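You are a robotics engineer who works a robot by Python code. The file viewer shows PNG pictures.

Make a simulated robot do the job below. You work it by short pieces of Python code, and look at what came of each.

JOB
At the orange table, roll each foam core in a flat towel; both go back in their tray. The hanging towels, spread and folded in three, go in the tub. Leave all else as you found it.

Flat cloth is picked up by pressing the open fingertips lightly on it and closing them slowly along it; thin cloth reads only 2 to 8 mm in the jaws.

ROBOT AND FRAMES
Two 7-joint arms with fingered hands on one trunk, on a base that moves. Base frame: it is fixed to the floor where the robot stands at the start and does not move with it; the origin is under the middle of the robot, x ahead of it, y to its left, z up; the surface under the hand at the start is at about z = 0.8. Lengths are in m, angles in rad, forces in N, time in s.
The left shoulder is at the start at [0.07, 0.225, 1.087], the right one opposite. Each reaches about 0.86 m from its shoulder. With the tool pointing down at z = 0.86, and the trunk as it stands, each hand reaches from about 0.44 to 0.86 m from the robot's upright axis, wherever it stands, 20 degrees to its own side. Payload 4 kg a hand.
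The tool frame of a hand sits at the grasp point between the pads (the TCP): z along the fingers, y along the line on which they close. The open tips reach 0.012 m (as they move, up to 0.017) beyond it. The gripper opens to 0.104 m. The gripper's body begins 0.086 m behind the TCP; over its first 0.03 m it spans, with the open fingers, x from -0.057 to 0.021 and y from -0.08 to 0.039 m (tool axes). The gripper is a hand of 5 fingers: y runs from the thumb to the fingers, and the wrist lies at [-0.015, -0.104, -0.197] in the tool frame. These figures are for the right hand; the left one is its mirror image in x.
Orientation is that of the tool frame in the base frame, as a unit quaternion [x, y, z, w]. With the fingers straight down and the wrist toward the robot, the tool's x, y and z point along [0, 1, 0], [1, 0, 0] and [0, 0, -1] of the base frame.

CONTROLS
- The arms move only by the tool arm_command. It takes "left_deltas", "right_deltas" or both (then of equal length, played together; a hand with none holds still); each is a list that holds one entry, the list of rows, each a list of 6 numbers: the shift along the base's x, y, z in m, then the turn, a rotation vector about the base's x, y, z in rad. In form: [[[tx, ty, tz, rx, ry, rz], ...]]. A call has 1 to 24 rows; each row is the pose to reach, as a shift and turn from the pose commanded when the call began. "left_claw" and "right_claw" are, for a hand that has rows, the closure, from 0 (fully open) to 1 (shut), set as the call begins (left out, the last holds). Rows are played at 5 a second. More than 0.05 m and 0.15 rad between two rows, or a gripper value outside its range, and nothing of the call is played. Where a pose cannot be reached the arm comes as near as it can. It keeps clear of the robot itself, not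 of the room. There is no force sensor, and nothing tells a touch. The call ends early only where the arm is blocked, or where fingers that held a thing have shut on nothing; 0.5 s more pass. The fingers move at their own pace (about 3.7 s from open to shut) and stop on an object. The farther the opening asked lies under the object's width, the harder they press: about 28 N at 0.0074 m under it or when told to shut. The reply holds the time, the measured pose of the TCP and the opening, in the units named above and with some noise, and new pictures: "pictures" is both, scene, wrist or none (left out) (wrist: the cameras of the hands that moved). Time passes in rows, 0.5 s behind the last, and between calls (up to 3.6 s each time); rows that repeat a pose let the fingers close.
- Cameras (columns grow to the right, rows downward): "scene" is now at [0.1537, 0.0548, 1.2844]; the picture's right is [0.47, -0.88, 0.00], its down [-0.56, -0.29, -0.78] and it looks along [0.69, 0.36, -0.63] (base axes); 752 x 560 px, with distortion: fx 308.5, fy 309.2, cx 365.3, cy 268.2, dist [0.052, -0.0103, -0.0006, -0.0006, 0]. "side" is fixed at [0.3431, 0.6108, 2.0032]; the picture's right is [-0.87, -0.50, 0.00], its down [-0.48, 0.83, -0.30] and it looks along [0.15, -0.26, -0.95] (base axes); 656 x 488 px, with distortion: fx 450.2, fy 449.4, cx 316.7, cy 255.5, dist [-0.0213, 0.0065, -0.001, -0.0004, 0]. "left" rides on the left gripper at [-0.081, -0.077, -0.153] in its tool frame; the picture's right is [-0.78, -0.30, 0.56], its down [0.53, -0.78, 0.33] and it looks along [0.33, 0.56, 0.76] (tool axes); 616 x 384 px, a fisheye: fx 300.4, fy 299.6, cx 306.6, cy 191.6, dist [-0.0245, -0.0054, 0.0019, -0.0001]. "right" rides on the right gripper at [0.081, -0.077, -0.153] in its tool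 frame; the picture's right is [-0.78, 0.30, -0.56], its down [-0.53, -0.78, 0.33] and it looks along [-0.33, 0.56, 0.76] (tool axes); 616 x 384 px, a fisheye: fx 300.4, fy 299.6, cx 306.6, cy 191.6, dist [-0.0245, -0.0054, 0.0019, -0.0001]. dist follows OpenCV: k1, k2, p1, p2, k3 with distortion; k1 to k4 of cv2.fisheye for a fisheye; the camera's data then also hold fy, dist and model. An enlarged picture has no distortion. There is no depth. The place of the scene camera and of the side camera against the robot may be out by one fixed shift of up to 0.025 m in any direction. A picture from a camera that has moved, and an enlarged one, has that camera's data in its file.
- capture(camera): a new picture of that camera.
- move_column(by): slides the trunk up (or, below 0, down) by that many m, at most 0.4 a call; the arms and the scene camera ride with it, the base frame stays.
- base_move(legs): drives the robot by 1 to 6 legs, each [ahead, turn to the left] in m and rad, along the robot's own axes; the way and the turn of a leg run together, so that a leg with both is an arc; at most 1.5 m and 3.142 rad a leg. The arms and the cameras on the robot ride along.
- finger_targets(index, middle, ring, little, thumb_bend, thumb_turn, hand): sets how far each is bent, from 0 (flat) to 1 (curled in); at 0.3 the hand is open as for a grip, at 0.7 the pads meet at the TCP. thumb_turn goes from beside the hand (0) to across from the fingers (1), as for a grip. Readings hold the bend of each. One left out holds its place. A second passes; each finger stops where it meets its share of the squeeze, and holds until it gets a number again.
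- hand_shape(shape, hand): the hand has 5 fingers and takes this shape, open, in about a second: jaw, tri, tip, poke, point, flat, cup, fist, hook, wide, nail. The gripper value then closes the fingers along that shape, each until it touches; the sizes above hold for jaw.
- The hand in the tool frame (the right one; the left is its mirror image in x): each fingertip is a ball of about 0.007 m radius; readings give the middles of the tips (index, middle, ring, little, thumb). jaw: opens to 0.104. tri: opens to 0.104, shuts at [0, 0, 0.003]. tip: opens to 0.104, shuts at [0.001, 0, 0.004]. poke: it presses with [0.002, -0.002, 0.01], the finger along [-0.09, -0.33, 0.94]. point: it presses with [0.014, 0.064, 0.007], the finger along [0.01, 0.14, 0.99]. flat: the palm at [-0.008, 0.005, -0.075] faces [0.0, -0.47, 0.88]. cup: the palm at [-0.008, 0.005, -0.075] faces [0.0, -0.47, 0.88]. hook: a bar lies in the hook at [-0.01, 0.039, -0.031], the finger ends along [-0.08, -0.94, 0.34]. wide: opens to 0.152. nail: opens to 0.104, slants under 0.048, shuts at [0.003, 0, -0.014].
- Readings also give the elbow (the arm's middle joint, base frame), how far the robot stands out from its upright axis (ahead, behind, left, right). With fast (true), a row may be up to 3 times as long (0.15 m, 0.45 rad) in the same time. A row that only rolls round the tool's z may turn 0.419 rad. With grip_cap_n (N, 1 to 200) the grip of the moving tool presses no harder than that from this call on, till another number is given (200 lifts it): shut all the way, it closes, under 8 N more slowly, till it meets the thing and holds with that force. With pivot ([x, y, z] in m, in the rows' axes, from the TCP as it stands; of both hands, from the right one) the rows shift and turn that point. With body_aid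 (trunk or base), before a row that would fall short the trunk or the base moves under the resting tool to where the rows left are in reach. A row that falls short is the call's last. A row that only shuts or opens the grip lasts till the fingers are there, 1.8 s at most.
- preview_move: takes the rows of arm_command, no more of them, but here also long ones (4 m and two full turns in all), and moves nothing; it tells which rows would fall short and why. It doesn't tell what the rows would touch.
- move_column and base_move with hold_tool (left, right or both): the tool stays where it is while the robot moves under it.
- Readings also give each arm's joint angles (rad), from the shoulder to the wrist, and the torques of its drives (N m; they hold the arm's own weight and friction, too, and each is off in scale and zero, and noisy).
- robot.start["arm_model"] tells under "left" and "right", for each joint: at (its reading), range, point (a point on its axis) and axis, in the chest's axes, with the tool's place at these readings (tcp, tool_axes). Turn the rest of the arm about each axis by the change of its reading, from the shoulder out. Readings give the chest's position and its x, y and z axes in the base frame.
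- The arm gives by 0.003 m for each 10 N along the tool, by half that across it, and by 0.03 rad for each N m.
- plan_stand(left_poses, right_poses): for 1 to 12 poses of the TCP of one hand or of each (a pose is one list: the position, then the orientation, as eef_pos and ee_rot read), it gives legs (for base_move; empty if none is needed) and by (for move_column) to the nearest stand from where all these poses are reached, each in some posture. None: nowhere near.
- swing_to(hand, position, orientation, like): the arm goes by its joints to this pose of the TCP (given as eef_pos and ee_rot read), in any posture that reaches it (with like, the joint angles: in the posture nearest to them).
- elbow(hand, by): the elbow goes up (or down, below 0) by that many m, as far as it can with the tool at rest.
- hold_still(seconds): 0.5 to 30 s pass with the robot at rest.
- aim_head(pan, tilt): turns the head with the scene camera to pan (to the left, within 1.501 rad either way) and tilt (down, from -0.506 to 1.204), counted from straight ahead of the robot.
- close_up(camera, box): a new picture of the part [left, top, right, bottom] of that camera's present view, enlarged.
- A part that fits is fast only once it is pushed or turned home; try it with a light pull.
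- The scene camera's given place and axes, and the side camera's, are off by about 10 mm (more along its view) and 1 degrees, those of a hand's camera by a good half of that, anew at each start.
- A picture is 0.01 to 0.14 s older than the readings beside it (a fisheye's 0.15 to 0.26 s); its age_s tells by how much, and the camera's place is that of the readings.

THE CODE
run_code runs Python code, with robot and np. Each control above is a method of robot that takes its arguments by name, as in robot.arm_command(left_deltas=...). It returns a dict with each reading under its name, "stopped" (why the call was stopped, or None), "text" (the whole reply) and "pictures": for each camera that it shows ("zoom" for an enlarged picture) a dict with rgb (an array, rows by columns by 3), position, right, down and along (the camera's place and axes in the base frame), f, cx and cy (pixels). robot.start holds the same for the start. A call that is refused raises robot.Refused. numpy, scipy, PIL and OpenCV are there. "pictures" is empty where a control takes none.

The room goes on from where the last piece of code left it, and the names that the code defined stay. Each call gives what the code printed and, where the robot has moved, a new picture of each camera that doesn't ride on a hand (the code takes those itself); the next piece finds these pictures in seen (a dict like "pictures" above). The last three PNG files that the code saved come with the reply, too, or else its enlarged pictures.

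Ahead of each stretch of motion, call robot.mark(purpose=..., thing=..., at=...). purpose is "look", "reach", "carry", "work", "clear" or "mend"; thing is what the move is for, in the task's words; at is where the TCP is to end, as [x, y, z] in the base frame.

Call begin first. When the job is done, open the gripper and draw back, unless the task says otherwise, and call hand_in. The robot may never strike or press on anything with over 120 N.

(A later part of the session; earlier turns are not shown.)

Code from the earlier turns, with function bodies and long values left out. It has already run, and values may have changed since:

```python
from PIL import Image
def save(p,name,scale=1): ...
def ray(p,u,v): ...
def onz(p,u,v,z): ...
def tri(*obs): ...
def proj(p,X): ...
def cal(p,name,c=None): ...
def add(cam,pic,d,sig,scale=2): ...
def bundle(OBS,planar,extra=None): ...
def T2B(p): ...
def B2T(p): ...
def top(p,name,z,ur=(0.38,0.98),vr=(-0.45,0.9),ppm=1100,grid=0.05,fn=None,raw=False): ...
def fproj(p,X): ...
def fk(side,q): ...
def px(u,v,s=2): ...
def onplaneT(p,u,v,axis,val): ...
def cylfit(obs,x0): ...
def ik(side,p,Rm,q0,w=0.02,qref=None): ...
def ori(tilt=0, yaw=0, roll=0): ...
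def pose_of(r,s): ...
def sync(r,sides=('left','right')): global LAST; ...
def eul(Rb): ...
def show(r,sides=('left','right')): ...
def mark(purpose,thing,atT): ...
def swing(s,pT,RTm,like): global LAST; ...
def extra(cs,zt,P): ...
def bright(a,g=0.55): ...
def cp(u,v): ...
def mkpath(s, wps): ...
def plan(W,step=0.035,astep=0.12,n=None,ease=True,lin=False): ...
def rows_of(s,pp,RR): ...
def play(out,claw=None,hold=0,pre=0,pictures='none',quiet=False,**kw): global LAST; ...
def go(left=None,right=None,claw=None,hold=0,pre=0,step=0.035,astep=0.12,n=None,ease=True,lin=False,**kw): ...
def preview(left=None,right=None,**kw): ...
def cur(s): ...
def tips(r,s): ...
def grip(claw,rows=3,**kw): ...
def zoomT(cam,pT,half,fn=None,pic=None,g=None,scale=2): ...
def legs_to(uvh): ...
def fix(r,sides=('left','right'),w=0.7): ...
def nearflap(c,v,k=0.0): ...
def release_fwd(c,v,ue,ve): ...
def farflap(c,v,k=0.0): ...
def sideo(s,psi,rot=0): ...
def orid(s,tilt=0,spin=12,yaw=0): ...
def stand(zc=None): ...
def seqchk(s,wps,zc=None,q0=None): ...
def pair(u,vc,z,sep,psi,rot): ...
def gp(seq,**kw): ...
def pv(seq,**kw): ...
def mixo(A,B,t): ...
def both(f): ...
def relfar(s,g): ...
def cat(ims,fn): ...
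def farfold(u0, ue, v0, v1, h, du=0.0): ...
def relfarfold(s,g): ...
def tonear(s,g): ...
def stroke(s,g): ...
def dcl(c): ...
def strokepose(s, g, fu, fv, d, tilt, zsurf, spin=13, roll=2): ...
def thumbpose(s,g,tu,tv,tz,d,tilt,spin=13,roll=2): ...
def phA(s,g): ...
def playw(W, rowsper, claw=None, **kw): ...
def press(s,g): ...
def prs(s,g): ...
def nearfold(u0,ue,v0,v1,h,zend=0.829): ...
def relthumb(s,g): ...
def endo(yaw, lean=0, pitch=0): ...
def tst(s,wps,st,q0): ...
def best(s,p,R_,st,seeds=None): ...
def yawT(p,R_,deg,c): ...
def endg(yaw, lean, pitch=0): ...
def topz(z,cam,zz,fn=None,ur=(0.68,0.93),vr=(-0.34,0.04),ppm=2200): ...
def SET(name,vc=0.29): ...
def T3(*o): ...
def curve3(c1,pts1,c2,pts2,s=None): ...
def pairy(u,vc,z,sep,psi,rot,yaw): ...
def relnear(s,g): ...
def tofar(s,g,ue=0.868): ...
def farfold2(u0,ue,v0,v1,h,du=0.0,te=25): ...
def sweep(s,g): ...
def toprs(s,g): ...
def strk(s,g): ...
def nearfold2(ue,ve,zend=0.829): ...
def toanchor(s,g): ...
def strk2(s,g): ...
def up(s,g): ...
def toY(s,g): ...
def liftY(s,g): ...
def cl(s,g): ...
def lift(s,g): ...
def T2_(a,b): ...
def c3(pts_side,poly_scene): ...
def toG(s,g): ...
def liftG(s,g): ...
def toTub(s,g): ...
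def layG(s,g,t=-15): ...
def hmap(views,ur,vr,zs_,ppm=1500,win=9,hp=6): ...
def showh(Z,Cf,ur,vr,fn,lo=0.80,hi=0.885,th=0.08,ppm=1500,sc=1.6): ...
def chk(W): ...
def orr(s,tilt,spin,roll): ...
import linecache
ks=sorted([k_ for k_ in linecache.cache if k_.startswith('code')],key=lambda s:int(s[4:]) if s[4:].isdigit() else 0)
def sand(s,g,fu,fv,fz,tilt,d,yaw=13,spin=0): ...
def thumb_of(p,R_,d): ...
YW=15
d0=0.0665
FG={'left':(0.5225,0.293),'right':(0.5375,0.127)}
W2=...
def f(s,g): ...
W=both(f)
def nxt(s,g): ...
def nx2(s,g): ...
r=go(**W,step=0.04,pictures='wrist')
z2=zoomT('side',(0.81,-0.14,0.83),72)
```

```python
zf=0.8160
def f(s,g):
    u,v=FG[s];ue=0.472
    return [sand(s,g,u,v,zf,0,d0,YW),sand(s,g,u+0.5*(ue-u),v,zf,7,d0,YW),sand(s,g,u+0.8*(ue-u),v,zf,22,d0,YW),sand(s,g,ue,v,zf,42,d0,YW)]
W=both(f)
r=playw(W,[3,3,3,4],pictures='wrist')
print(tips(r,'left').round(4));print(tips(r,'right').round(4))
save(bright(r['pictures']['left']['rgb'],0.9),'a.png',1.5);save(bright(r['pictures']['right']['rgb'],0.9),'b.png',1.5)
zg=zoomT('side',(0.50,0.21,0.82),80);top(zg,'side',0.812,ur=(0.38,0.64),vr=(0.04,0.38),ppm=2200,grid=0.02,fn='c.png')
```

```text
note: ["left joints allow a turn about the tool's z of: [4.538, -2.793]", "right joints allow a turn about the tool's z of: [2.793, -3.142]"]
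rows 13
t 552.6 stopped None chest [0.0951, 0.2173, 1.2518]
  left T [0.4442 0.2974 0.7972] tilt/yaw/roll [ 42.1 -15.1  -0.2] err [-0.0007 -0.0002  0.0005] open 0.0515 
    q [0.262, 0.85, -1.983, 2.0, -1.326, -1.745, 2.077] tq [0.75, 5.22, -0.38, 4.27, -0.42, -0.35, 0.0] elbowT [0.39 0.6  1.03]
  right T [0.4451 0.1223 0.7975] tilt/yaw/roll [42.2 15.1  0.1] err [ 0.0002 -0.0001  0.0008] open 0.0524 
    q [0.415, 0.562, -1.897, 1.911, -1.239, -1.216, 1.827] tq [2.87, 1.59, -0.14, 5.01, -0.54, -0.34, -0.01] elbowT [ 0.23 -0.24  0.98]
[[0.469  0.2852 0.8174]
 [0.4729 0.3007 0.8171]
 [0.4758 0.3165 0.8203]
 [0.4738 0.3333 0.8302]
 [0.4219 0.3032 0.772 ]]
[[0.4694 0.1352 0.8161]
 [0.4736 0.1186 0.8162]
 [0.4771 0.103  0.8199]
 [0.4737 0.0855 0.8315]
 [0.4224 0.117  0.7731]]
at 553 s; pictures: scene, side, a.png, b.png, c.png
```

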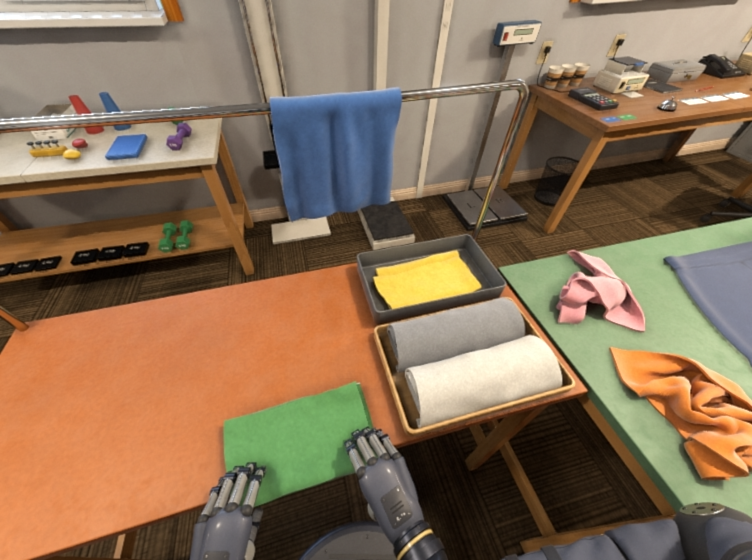

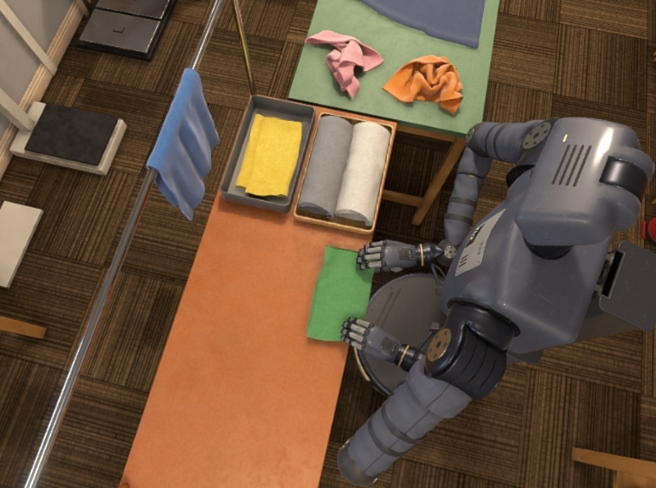

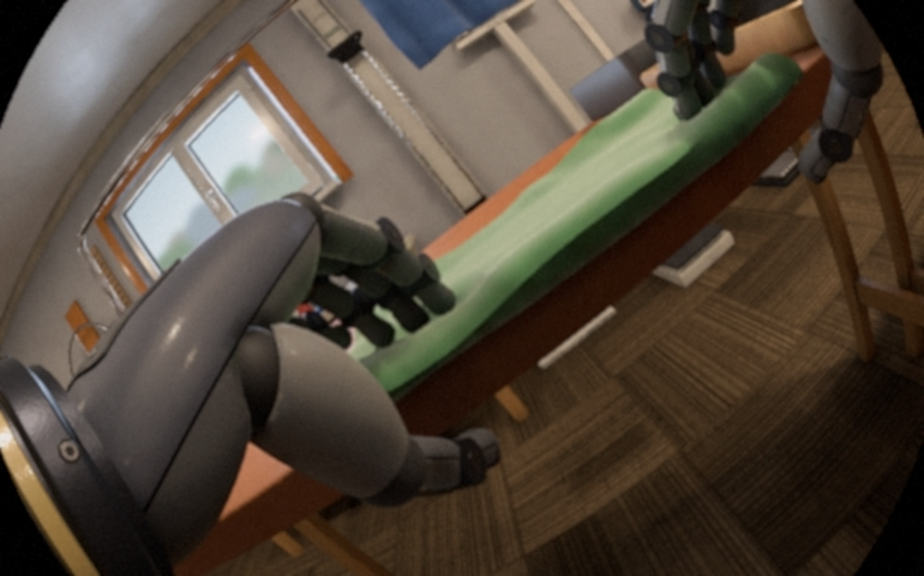

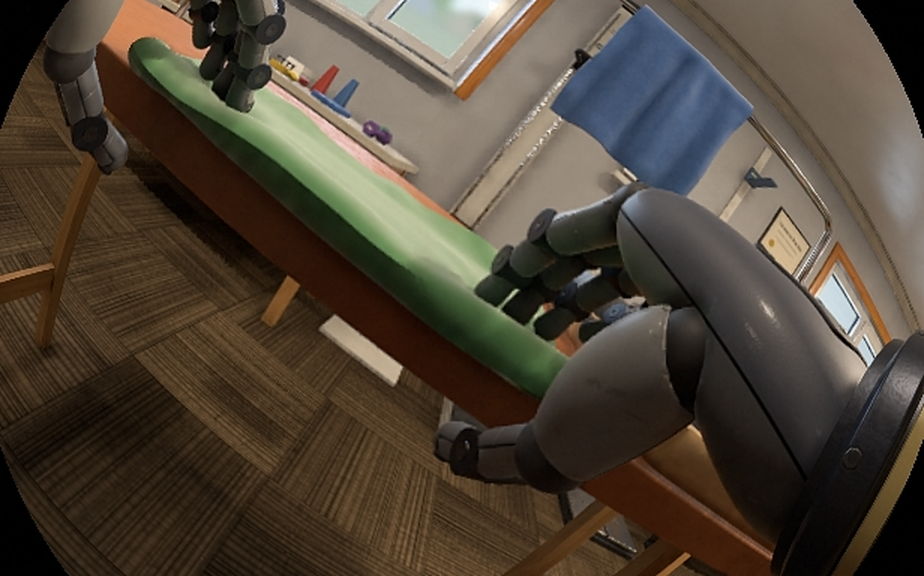

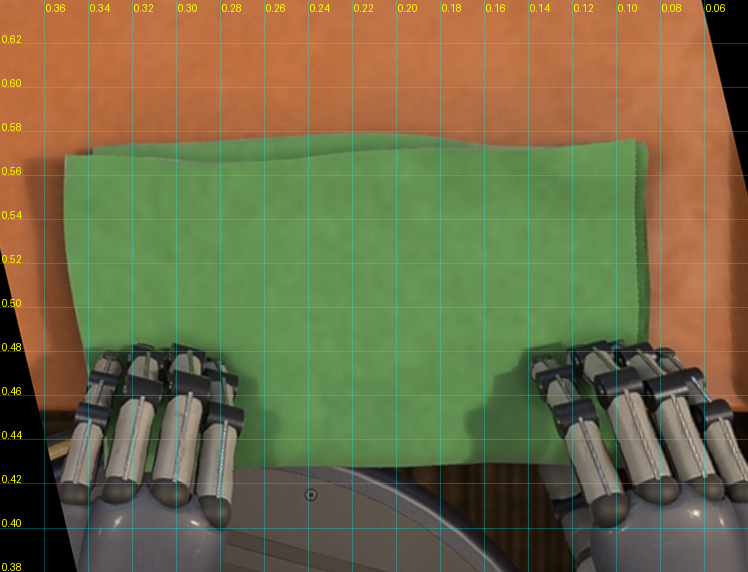

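```python
def f(s,g):
    v=FG[s][1]
    return [sand(s,g,0.467,v,0.8175,40,0.045,YW),sand(s,g,0.459,v,0.8185,35,0.025,YW)]
W=both(f)
r=playw(W,[3,4],claw={'left':1,'right':1},hold=2,grip_cap_n=15,pictures='wrist')
print(tips(r,'left').round(4));print(tips(r,'right').round(4));print(r['left_bend'],r['right_bend'])
save(bright(r['pictures']['left']['rgb'],0.8),'a.png',1.5);save(bright(r['pictures']['right']['rgb'],0.8),'b.png',1.5)
zg=zoomT('side',(0.50,0.21,0.82),80);top(zg,'side',0.812,ur=(0.38,0.64),vr=(0.04,0.38),ppm=2200,grid=0.02,fn='c.png')
```

```text
note: ["left joints allow a turn about the tool's z of: [4.712, -2.793]", "right joints allow a turn about the tool's z of: [2.269, -2.967]"]
rows 9
t 554.9 stopped None chest [0.0948, 0.2174, 1.2519]
  left T [0.4462 0.2939 0.8159] tilt/yaw/roll [ 35.  -15.1  -0.2] err [-0.      0.0001  0.0013] open 0.0012 
    q [0.295, 0.915, -1.963, 2.166, -1.213, -1.681, 1.984] tq [0.96, 6.34, -0.86, 4.46, 0.17, 0.0, -0.05] elbowT [0.4  0.61 1.04]
  right T [0.4466 0.1267 0.8167] tilt/yaw/roll [35.3 15.1  0.2] err [0.0004 0.0005 0.0021] open 0.0 
    q [0.443, 0.574, -1.852, 2.051, -1.021, -1.203, 1.646] tq [3.85, 2.24, -0.06, 4.53, -0.01, -0.36, -0.08] elbowT [ 0.23 -0.24  0.99]
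[[0.4552 0.2849 0.8164]
 [0.4583 0.3014 0.8156]
 [0.4561 0.3205 0.8171]
 [0.4524 0.3362 0.8269]
 [0.4362 0.2969 0.8043]]
[[0.4546 0.1352 0.8163]
 [0.4598 0.1184 0.816 ]
 [0.4561 0.1006 0.8173]
 [0.4522 0.0846 0.8276]
 [0.4369 0.1244 0.8052]]
[0.66, 0.68, 0.71, 0.72, 0.68, 1.0] [0.65, 0.68, 0.71, 0.72, 0.69, 1.0]
at 555 s; pictures: scene, side, a.png, b.png, c.png
```

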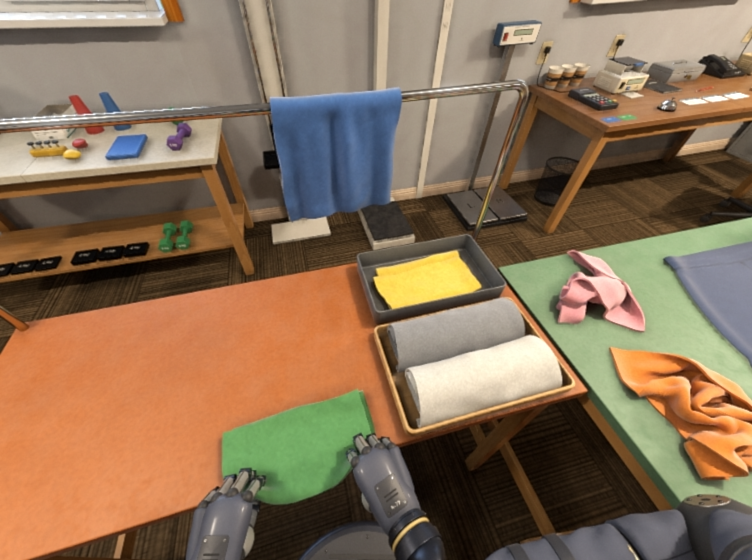

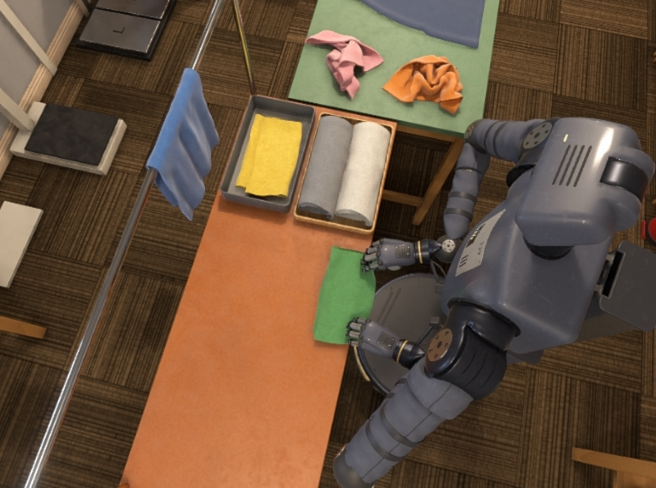

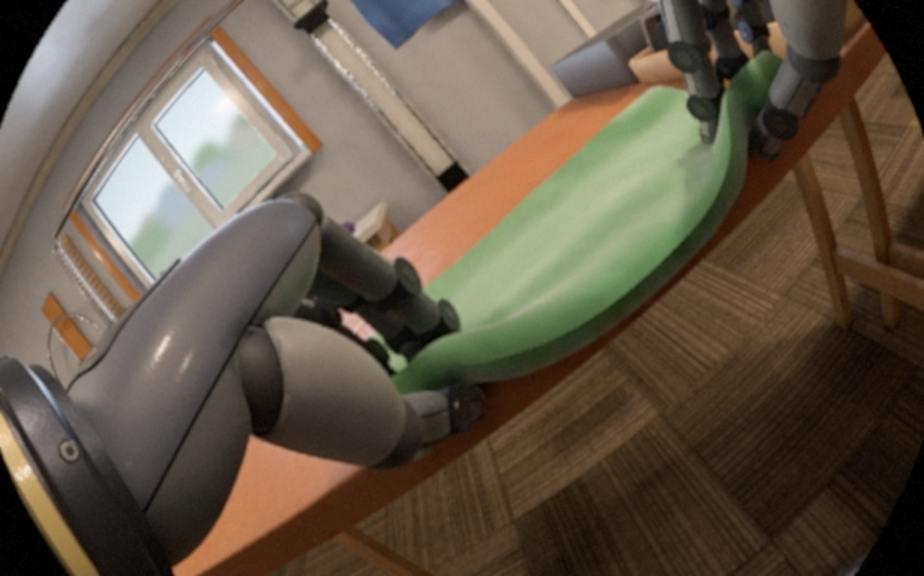

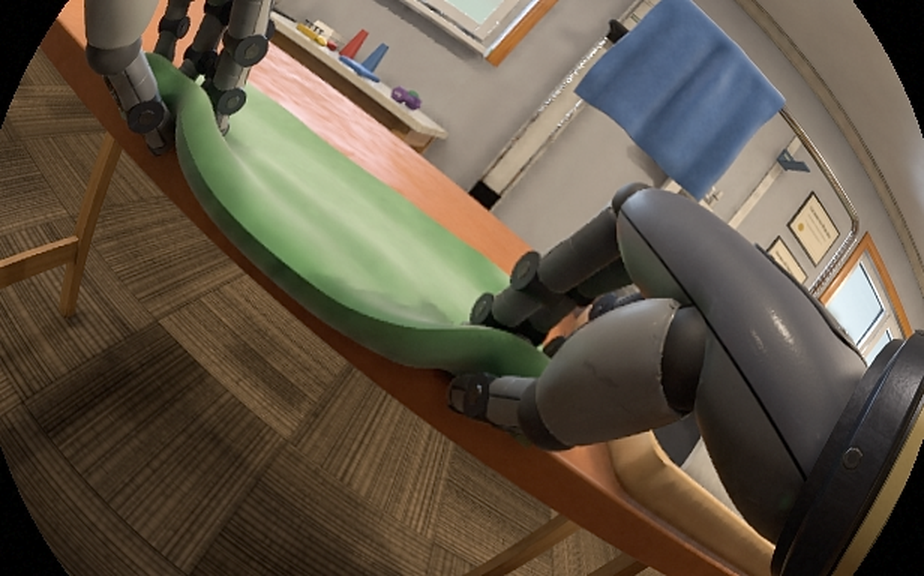

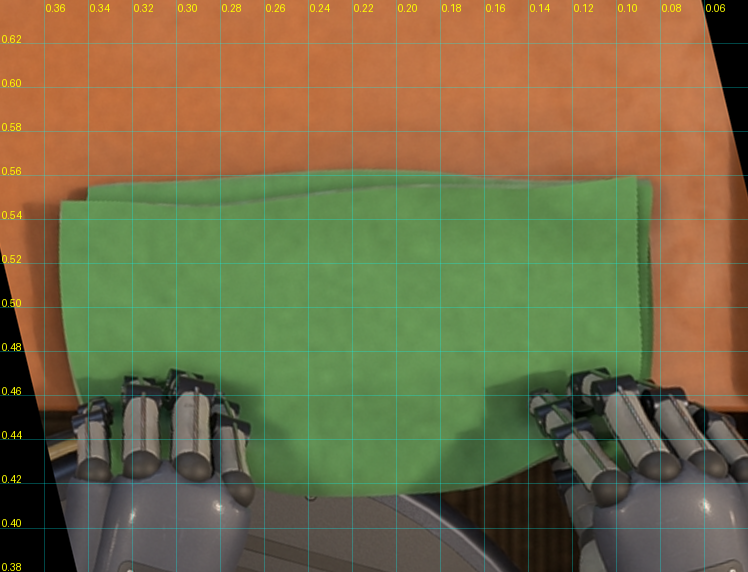

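```python
hg=0.0838;v0=0.2105;vy=-0.150
def PP(u,vc,z,t,yaw=15): return lambda s,g:((u,vc+g*hg,z),orid(s,t,0,-g*yaw))
def seq(*ps): return both(lambda s,g:[p(s,g) for p in ps])
path=[PP(0.458,v0,0.852,38),PP(0.52,v0-0.004,0.915,42),PP(0.62,v0-0.04,0.975,42),PP(0.72,0.03,1.0,40),PP(0.795,vy+0.03,0.985,38),PP(0.815,vy,0.955,36)]
lay=[PP(0.822,vy,0.925,35),PP(0.80,vy,0.88,28),PP(0.775,vy,0.85,18),PP(0.768,vy,0.842,12)]
W=seq(*path)
if chk(W) and chk(seq(*path,*lay)):
    mark('carry','folded green towel',(0.768,vy-hg,0.842))
    r=go(**W,step=0.032,pictures='wrist')
    save(bright(r['pictures']['left']['rgb'],1.0),'a.png',1.5);save(bright(r['pictures']['right']['rgb'],1.0),'b.png',1.5)
    z2=zoomT('side',(0.82,-0.14,0.88),80,'c.png',scale=1.5,g=1.1)
```

```text
21 ['every row is in reach']
24 ['every row is in reach']
note: ["left joints allow a turn about the tool's z of: [2.443, -0.873]", "right joints allow a turn about the tool's z of: [2.967, -0.873]"]
rows 22
t 559.8 stopped None chest [0.0953, 0.2171, 1.2522]
  left T [ 0.8145 -0.0664  0.9544] tilt/yaw/roll [ 35.9 -15.    0.1] err [-0.0005 -0.0002 -0.0006] open 0.0 
    q [1.073, 0.044, -1.463, 1.189, -0.215, -1.136, 1.55] tq [17.36, -2.37, 5.65, 3.31, -1.11, -0.05, 0.03] elbowT [0.56 0.3  1.1 ]
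  right T [ 0.8146 -0.2336  0.9546] tilt/yaw/roll [36.  14.9  0.2] err [-0.0004  0.0002 -0.0004] open 0.0 
    q [1.145, 0.754, -1.47, 1.131, -0.166, 0.127, 1.497] tq [16.22, 3.84, 6.18, 1.89, 0.14, -0.16, -0.08] elbowT [ 0.33 -0.32  1.15]
at 560 s; pictures: scene, side, a.png, b.png, c.png
```

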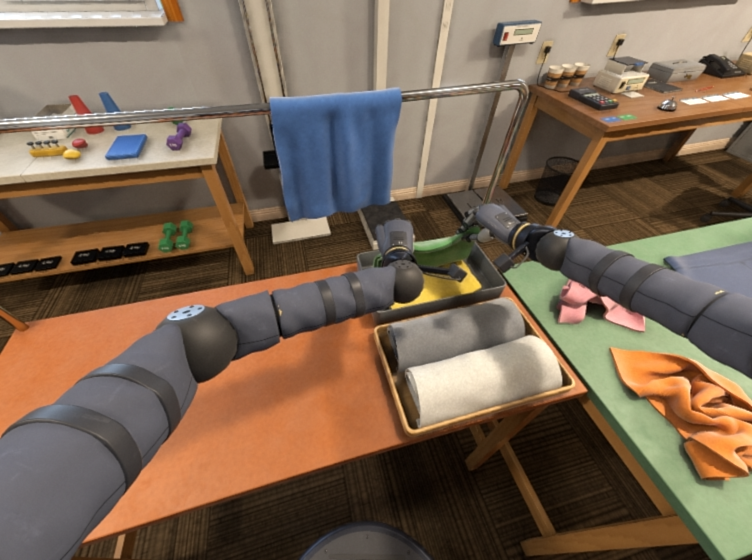

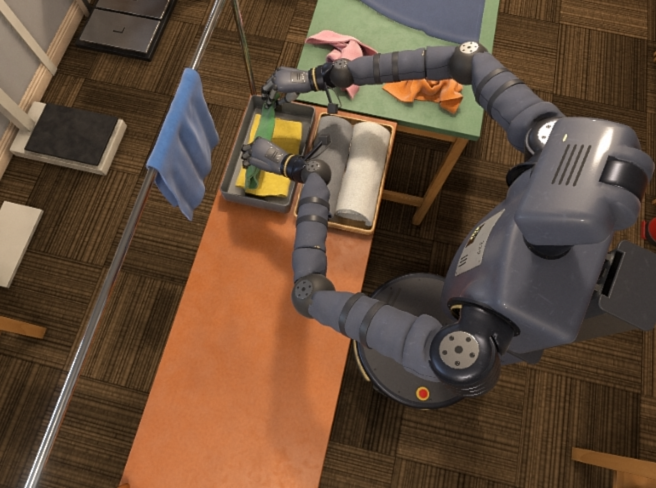

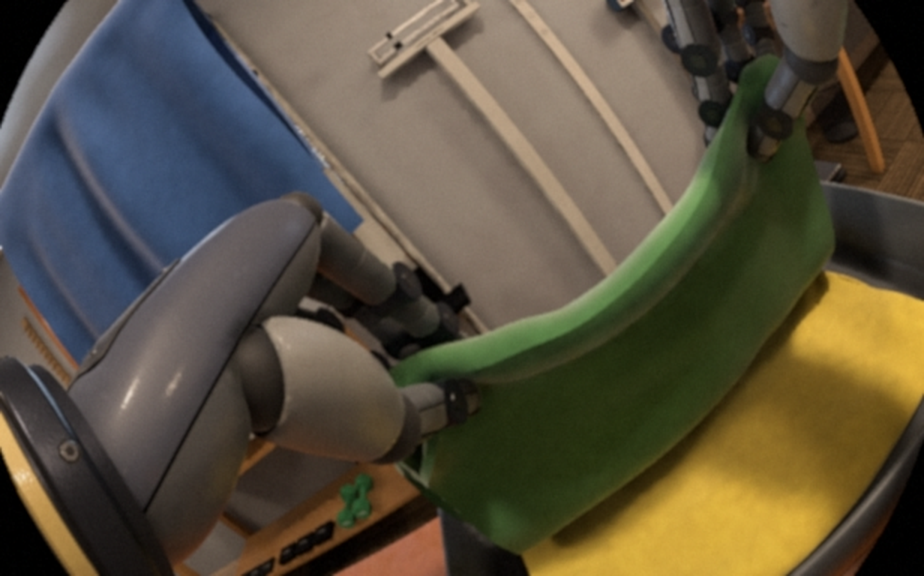

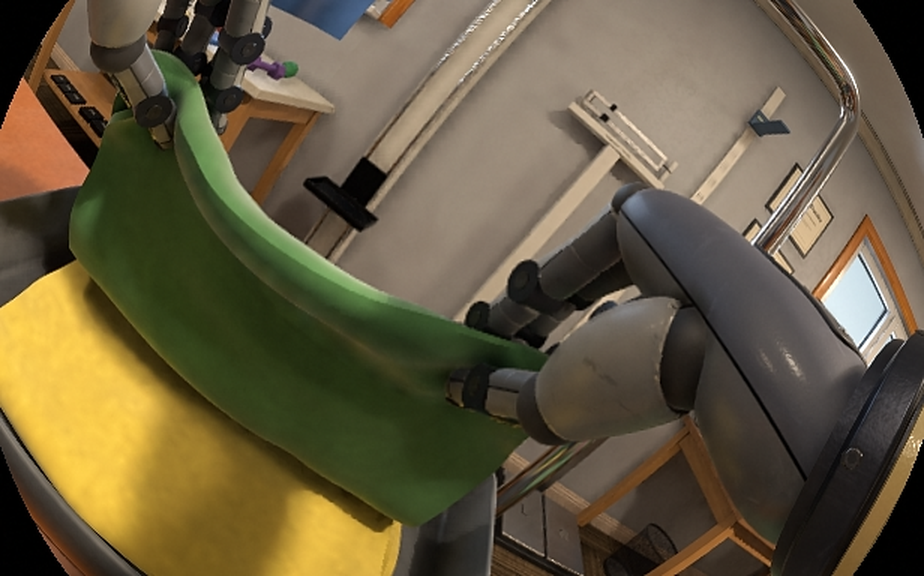

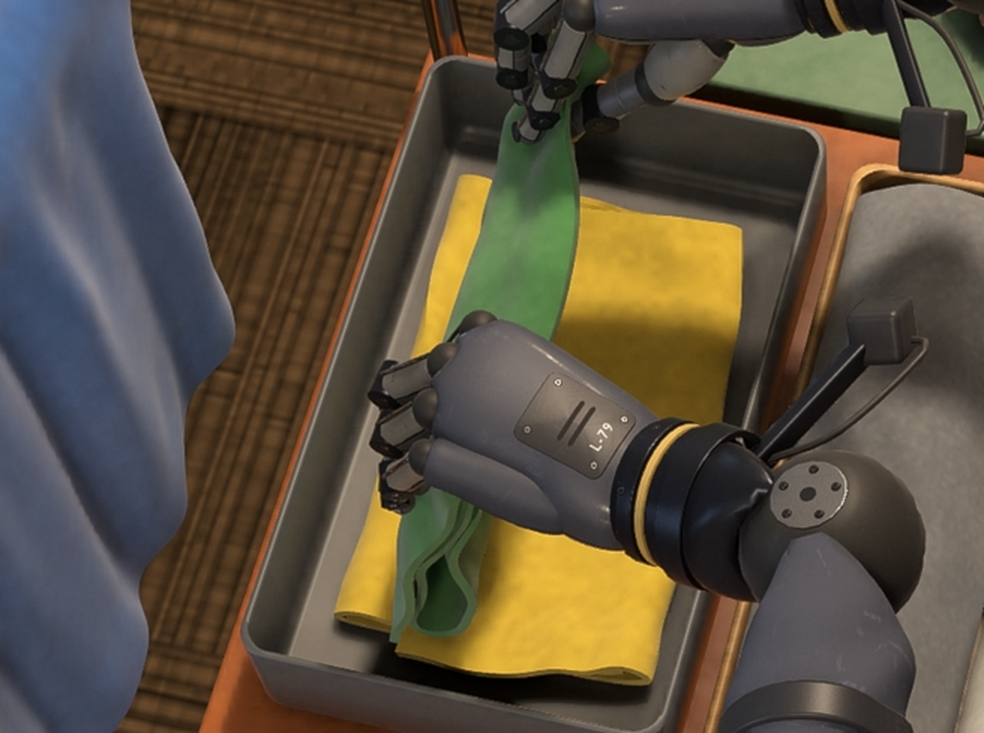

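```python
k=1.5
D_=cal(z2,'side');L_=cal(r['pictures']['left'],'left');R_c=cal(r['pictures']['right'],'right')
print('left bottom corner',T3((D_,462,628),(R_c,72,248)),T3((D_,462,628),(L_,520,552)),T3((L_,520,552),(R_c,72,248)))
print('right bottom corner',T3((L_,832,255),(R_c,420,525)))
for p in ((440,635),(393,640),(472,610),(415,620)): print(p,[onplaneT(D_,p[0]/k,p[1]/k,2,z).round(3) for z in (0.84,0.85)])
```

```text
left bottom corner (array([ 0.8101, -0.0243,  0.8465]), np.float64(0.0003)) (array([ 0.8103, -0.0248,  0.8453]), np.float64(0.0002)) (array([ 0.8085, -0.0262,  0.8483]), np.float64(0.0003))
right bottom corner (array([ 0.8417, -0.2866,  0.8306]), np.float64(0.0031))
(440, 635) [array([ 0.821, -0.021,  0.84 ]), array([ 0.818, -0.017,  0.85 ])]
(393, 640) [array([ 0.841, -0.013,  0.84 ]), array([ 0.839, -0.009,  0.85 ])]
(472, 610) [array([ 0.809, -0.037,  0.84 ]), array([ 0.807, -0.033,  0.85 ])]
(415, 620) [array([ 0.834, -0.026,  0.84 ]), array([ 0.831, -0.021,  0.85 ])]
at 560 s; pictures: none, as the robot has not moved
```

```python
vy=-0.148
lay=[PP(0.850,vy,0.952,37),PP(0.863,vy,0.936,37),PP(0.848,vy,0.916,35),PP(0.818,vy,0.891,29),PP(0.789,vy,0.864,21),PP(0.776,vy,0.847,14)]
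W=seq(*lay)
if chk(W):
    r=go(**W,step=0.018,astep=0.08,pictures='wrist')
    print(tips(r,'left').round(4));print(tips(r,'right').round(4))
    save(bright(r['pictures']['left']['rgb'],1.0),'a.png',1.5);save(bright(r['pictures']['right']['rgb'],1.0),'b.png',1.5)
    z2=zoomT('side',(0.81,-0.14,0.84),72);topz(z2,'side',0.832).save('c.png')
```

```text
8 ['every row is in reach']
note: ["left joints allow a turn about the tool's z of: [0.873, -0.524]", "right joints allow a turn about the tool's z of: [2.269, -0.698]"]
rows 13
t 563.2 stopped None chest [0.0954, 0.2175, 1.2517]
  left T [ 0.7758 -0.0638  0.8461] tilt/yaw/roll [ 13.8 -15.2   0. ] err [-0.0002  0.0004 -0.0009] open 0.0 
    q [1.026, -0.037, -1.466, 0.99, 0.154, -1.047, 1.384] tq [17.83, -3.69, 4.81, 3.15, -0.63, 0.1, -0.03] elbowT [0.54 0.28 1.08]
  right T [ 0.7767 -0.2315  0.8467] tilt/yaw/roll [13.8 15.1  0. ] err [ 0.0007  0.0003 -0.0003] open 0.0 
    q [1.4, 0.595, -2.145, 1.004, -0.119, 0.138, 1.857] tq [17.22, 2.07, 4.03, -1.05, 0.04, -0.45, -0.08] elbowT [ 0.38 -0.29  1.19]
[[ 0.7819 -0.0714  0.8428]
 [ 0.7853 -0.0546  0.8438]
 [ 0.7813 -0.0379  0.8465]
 [ 0.7863 -0.0227  0.8583]
 [ 0.7643 -0.0622  0.8388]]
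[[ 0.7803 -0.221   0.8433]
 [ 0.7857 -0.2417  0.8434]
 [ 0.7843 -0.2579  0.8453]
 [ 0.7865 -0.2724  0.8591]
 [ 0.7661 -0.2325  0.8404]]
at 563 s; pictures: scene, side, a.png, b.png, c.png
```

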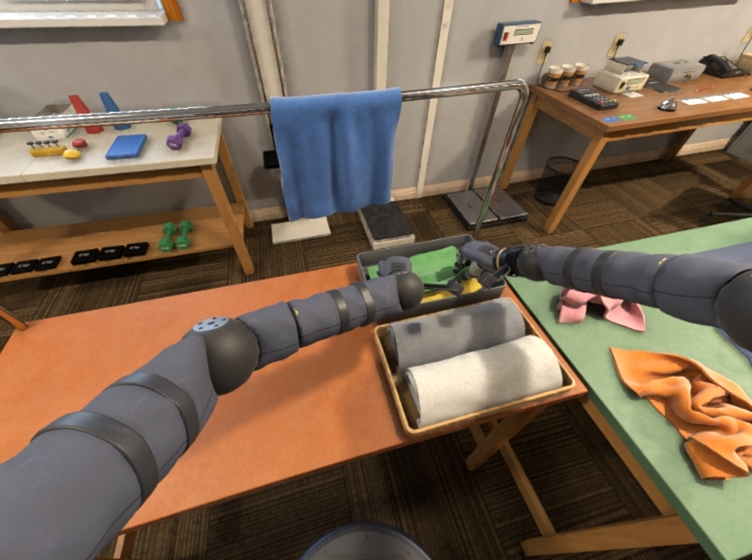

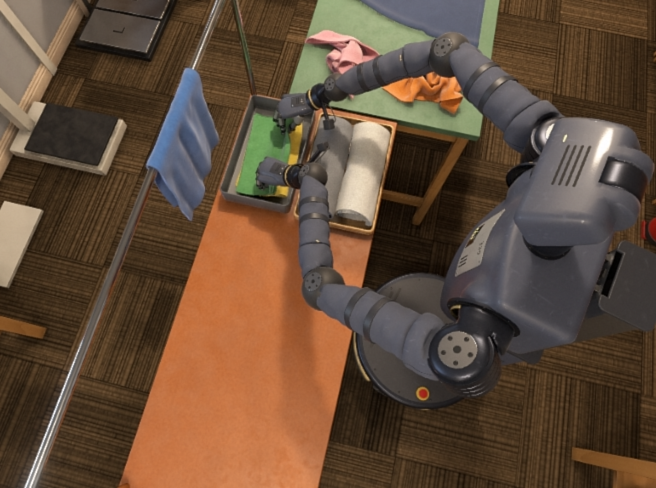

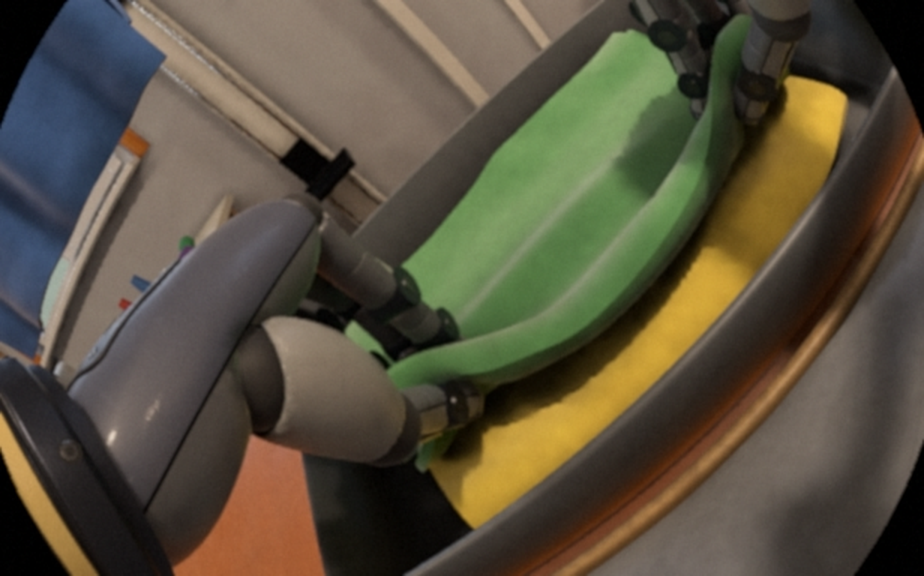

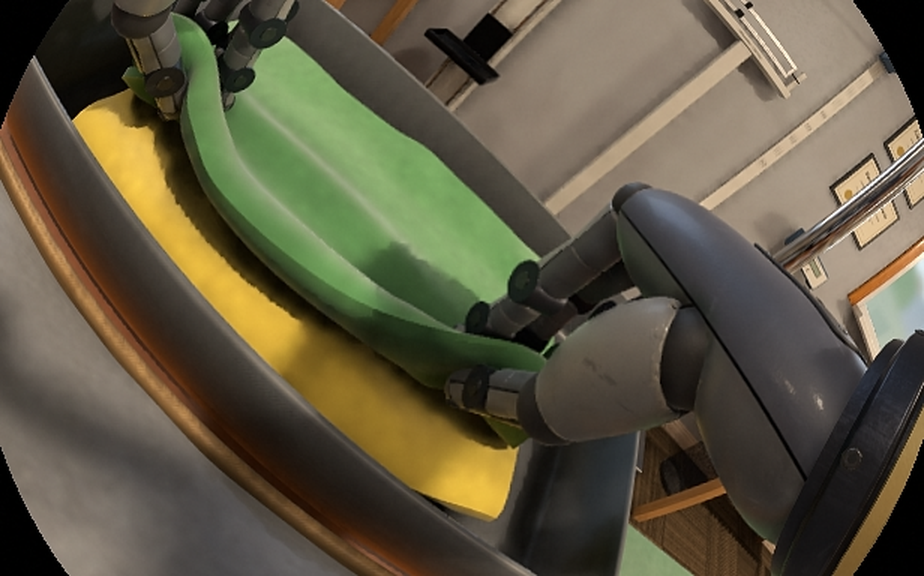

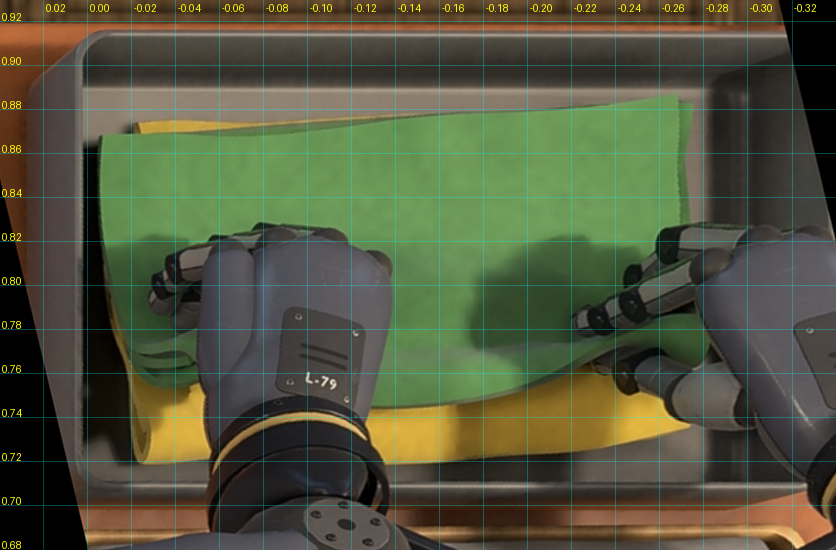

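```python
mark('clear','folded green towel',(0.735,vy-hg,0.93))
W=seq(PP(0.770,vy,0.847,6),PP(0.7625,vy,0.850,0))
r=playw(W,[3,5],claw={'left':0.5,'right':0.5},pictures='wrist')
print(tips(r,'left').round(4));print(tips(r,'right').round(4))
save(bright(r['pictures']['left']['rgb'],1.0),'a.png',1.5);save(bright(r['pictures']['right']['rgb'],1.0),'b.png',1.5)
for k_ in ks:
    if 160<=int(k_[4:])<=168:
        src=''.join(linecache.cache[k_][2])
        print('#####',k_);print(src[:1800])
```

```text
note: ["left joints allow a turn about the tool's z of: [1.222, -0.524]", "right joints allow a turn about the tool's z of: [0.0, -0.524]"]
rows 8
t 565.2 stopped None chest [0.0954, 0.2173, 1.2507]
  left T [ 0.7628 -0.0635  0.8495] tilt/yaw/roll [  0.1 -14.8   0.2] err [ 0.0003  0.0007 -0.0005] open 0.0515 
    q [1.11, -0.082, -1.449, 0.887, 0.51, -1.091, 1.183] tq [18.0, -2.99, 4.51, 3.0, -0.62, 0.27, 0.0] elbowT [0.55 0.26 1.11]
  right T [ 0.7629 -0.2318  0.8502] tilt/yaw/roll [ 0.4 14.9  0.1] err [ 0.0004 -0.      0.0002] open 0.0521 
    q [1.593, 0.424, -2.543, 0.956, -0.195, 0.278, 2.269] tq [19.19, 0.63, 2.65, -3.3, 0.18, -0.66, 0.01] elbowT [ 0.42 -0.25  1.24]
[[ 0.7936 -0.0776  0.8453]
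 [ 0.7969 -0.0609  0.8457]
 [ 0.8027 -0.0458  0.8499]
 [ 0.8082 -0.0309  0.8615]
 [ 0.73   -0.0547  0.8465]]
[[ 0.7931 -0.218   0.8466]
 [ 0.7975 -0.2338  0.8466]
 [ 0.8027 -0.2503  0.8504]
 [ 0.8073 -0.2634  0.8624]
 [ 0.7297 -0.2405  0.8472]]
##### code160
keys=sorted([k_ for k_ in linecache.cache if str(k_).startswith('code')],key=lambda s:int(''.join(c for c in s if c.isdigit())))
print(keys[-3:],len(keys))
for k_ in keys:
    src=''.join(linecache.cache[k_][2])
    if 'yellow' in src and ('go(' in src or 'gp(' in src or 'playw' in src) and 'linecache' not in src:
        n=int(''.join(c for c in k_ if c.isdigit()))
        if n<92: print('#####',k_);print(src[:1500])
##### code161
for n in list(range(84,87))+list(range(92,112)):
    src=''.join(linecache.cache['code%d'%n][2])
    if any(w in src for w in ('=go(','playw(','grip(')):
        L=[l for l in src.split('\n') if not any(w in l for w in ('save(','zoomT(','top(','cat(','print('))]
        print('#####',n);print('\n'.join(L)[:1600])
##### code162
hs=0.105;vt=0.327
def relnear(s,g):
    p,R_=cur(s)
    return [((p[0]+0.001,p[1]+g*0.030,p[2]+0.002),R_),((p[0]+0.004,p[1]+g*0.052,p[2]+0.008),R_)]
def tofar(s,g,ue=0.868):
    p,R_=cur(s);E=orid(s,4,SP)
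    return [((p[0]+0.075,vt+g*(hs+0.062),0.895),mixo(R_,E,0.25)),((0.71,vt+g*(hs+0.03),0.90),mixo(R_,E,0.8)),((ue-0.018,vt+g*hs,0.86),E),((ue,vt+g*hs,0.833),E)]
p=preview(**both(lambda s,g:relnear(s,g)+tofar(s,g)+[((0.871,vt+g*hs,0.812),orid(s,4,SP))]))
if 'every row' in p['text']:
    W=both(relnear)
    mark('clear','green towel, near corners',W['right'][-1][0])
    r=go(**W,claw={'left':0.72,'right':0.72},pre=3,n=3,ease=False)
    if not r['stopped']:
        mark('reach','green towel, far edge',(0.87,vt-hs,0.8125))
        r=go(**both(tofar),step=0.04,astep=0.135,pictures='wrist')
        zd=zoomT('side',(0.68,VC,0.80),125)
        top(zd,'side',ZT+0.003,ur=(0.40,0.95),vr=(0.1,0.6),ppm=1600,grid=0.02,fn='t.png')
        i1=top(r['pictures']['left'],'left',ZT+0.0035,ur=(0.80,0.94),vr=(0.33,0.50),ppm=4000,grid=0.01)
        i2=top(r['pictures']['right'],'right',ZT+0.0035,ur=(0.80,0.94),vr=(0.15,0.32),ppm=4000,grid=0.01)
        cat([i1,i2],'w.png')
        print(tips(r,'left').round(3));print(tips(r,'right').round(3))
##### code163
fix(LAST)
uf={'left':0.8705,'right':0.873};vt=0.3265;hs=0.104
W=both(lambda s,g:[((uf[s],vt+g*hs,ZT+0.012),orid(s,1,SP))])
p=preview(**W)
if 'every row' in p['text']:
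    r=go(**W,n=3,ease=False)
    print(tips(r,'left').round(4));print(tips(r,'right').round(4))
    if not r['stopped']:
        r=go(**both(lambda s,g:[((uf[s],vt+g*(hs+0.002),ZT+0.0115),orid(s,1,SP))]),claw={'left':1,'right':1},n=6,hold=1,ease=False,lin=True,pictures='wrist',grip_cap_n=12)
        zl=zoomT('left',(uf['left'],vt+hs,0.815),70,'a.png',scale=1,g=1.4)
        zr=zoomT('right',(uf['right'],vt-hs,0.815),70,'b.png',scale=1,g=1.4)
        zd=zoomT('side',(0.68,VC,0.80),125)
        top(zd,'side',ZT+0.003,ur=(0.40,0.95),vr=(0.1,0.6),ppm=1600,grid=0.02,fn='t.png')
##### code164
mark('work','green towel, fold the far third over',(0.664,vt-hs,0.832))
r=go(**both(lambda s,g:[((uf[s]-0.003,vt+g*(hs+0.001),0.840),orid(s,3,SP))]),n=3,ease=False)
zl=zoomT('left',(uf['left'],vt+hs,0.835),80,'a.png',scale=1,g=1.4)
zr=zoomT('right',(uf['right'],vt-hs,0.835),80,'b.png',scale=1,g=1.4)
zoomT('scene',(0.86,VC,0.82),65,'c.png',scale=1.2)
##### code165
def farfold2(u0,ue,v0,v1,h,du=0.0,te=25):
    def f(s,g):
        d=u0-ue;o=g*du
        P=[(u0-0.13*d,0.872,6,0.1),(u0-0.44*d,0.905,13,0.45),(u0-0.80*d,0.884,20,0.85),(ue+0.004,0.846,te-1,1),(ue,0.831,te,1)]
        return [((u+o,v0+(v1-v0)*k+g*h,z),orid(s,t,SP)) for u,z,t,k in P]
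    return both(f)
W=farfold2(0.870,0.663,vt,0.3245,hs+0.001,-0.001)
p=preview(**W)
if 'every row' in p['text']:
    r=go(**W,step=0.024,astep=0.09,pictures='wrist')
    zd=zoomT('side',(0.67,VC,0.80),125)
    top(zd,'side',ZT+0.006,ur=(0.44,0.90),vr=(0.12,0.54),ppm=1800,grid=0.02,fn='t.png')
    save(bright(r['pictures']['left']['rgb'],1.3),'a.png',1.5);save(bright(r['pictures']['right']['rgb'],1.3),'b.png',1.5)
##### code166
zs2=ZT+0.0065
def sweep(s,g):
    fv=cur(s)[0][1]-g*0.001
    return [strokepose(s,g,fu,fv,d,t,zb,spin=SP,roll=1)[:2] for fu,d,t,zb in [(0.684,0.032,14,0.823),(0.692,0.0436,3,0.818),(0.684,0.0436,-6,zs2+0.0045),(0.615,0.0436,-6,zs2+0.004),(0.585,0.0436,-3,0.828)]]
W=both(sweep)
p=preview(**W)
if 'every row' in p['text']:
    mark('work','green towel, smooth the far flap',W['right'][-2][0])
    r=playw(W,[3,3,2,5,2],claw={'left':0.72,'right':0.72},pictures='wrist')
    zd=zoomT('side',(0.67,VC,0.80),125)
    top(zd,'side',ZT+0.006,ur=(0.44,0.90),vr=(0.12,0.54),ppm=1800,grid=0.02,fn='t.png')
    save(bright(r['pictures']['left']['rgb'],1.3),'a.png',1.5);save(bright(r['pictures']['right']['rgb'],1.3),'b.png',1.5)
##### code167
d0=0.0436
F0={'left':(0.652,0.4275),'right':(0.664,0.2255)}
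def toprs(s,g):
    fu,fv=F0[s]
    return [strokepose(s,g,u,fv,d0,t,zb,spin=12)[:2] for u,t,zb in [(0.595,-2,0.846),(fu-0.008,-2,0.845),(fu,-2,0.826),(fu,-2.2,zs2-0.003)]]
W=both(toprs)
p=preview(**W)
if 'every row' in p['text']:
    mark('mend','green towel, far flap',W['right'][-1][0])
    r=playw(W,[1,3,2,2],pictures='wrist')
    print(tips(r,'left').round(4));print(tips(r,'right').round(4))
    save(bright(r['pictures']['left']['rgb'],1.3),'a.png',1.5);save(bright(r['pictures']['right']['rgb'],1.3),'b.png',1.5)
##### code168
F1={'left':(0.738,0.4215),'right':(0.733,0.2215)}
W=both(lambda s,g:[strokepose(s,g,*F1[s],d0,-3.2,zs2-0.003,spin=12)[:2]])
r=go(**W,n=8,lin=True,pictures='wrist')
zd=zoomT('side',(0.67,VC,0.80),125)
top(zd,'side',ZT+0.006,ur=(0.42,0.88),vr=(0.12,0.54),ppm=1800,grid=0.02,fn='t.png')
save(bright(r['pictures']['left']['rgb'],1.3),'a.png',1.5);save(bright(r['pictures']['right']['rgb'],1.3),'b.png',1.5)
at 565 s; pictures: scene, side, a.png, b.png
```

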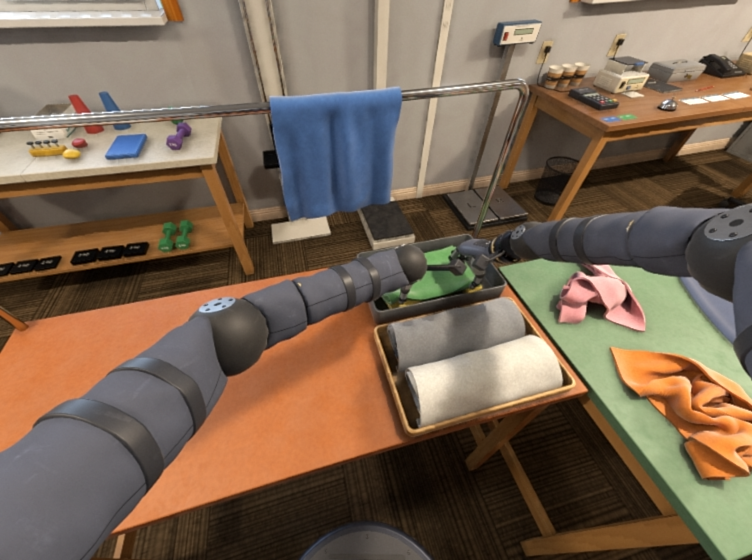

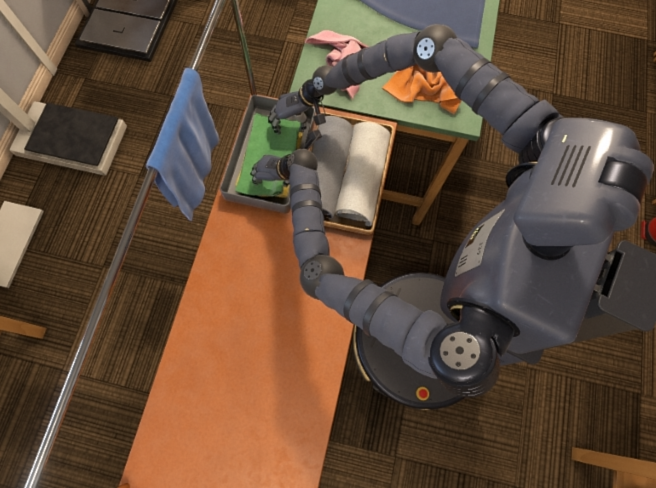

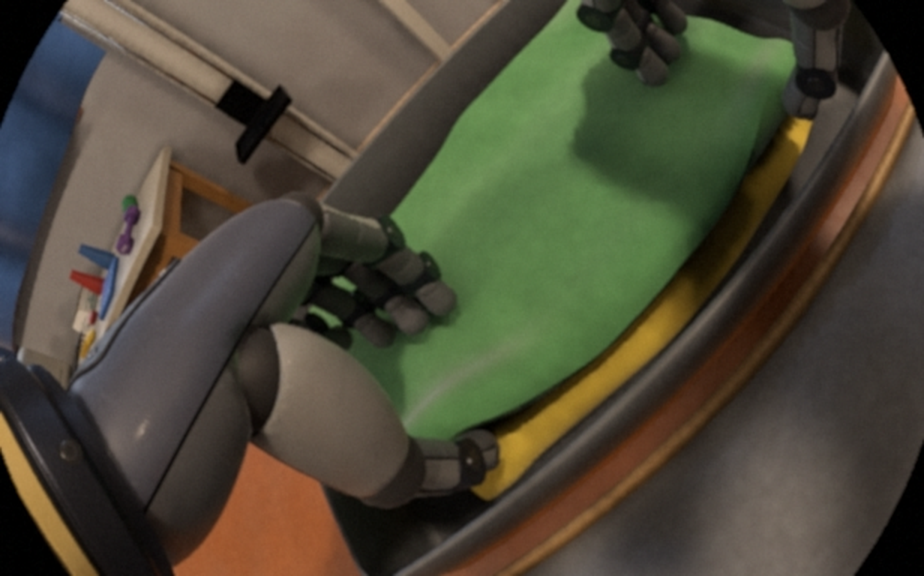

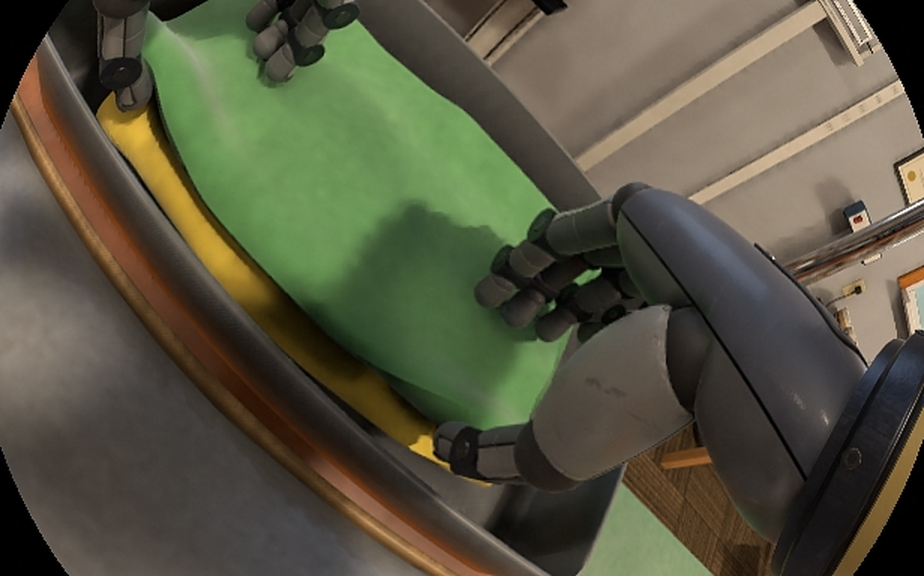

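```python
zsB=zoomT('scene',(0.90,0.05,1.09),95,'a.png',scale=1.5,g=0.85)
zdB=zoomT('side',(0.90,0.05,1.10),105,'b.png',scale=1.5,g=0.85)
zlB=zoomT('left',(0.90,0.02,1.03),120,'c.png',scale=1.0,g=0.85)
```

```text
at 565 s; pictures: a.png, b.png, c.png
```

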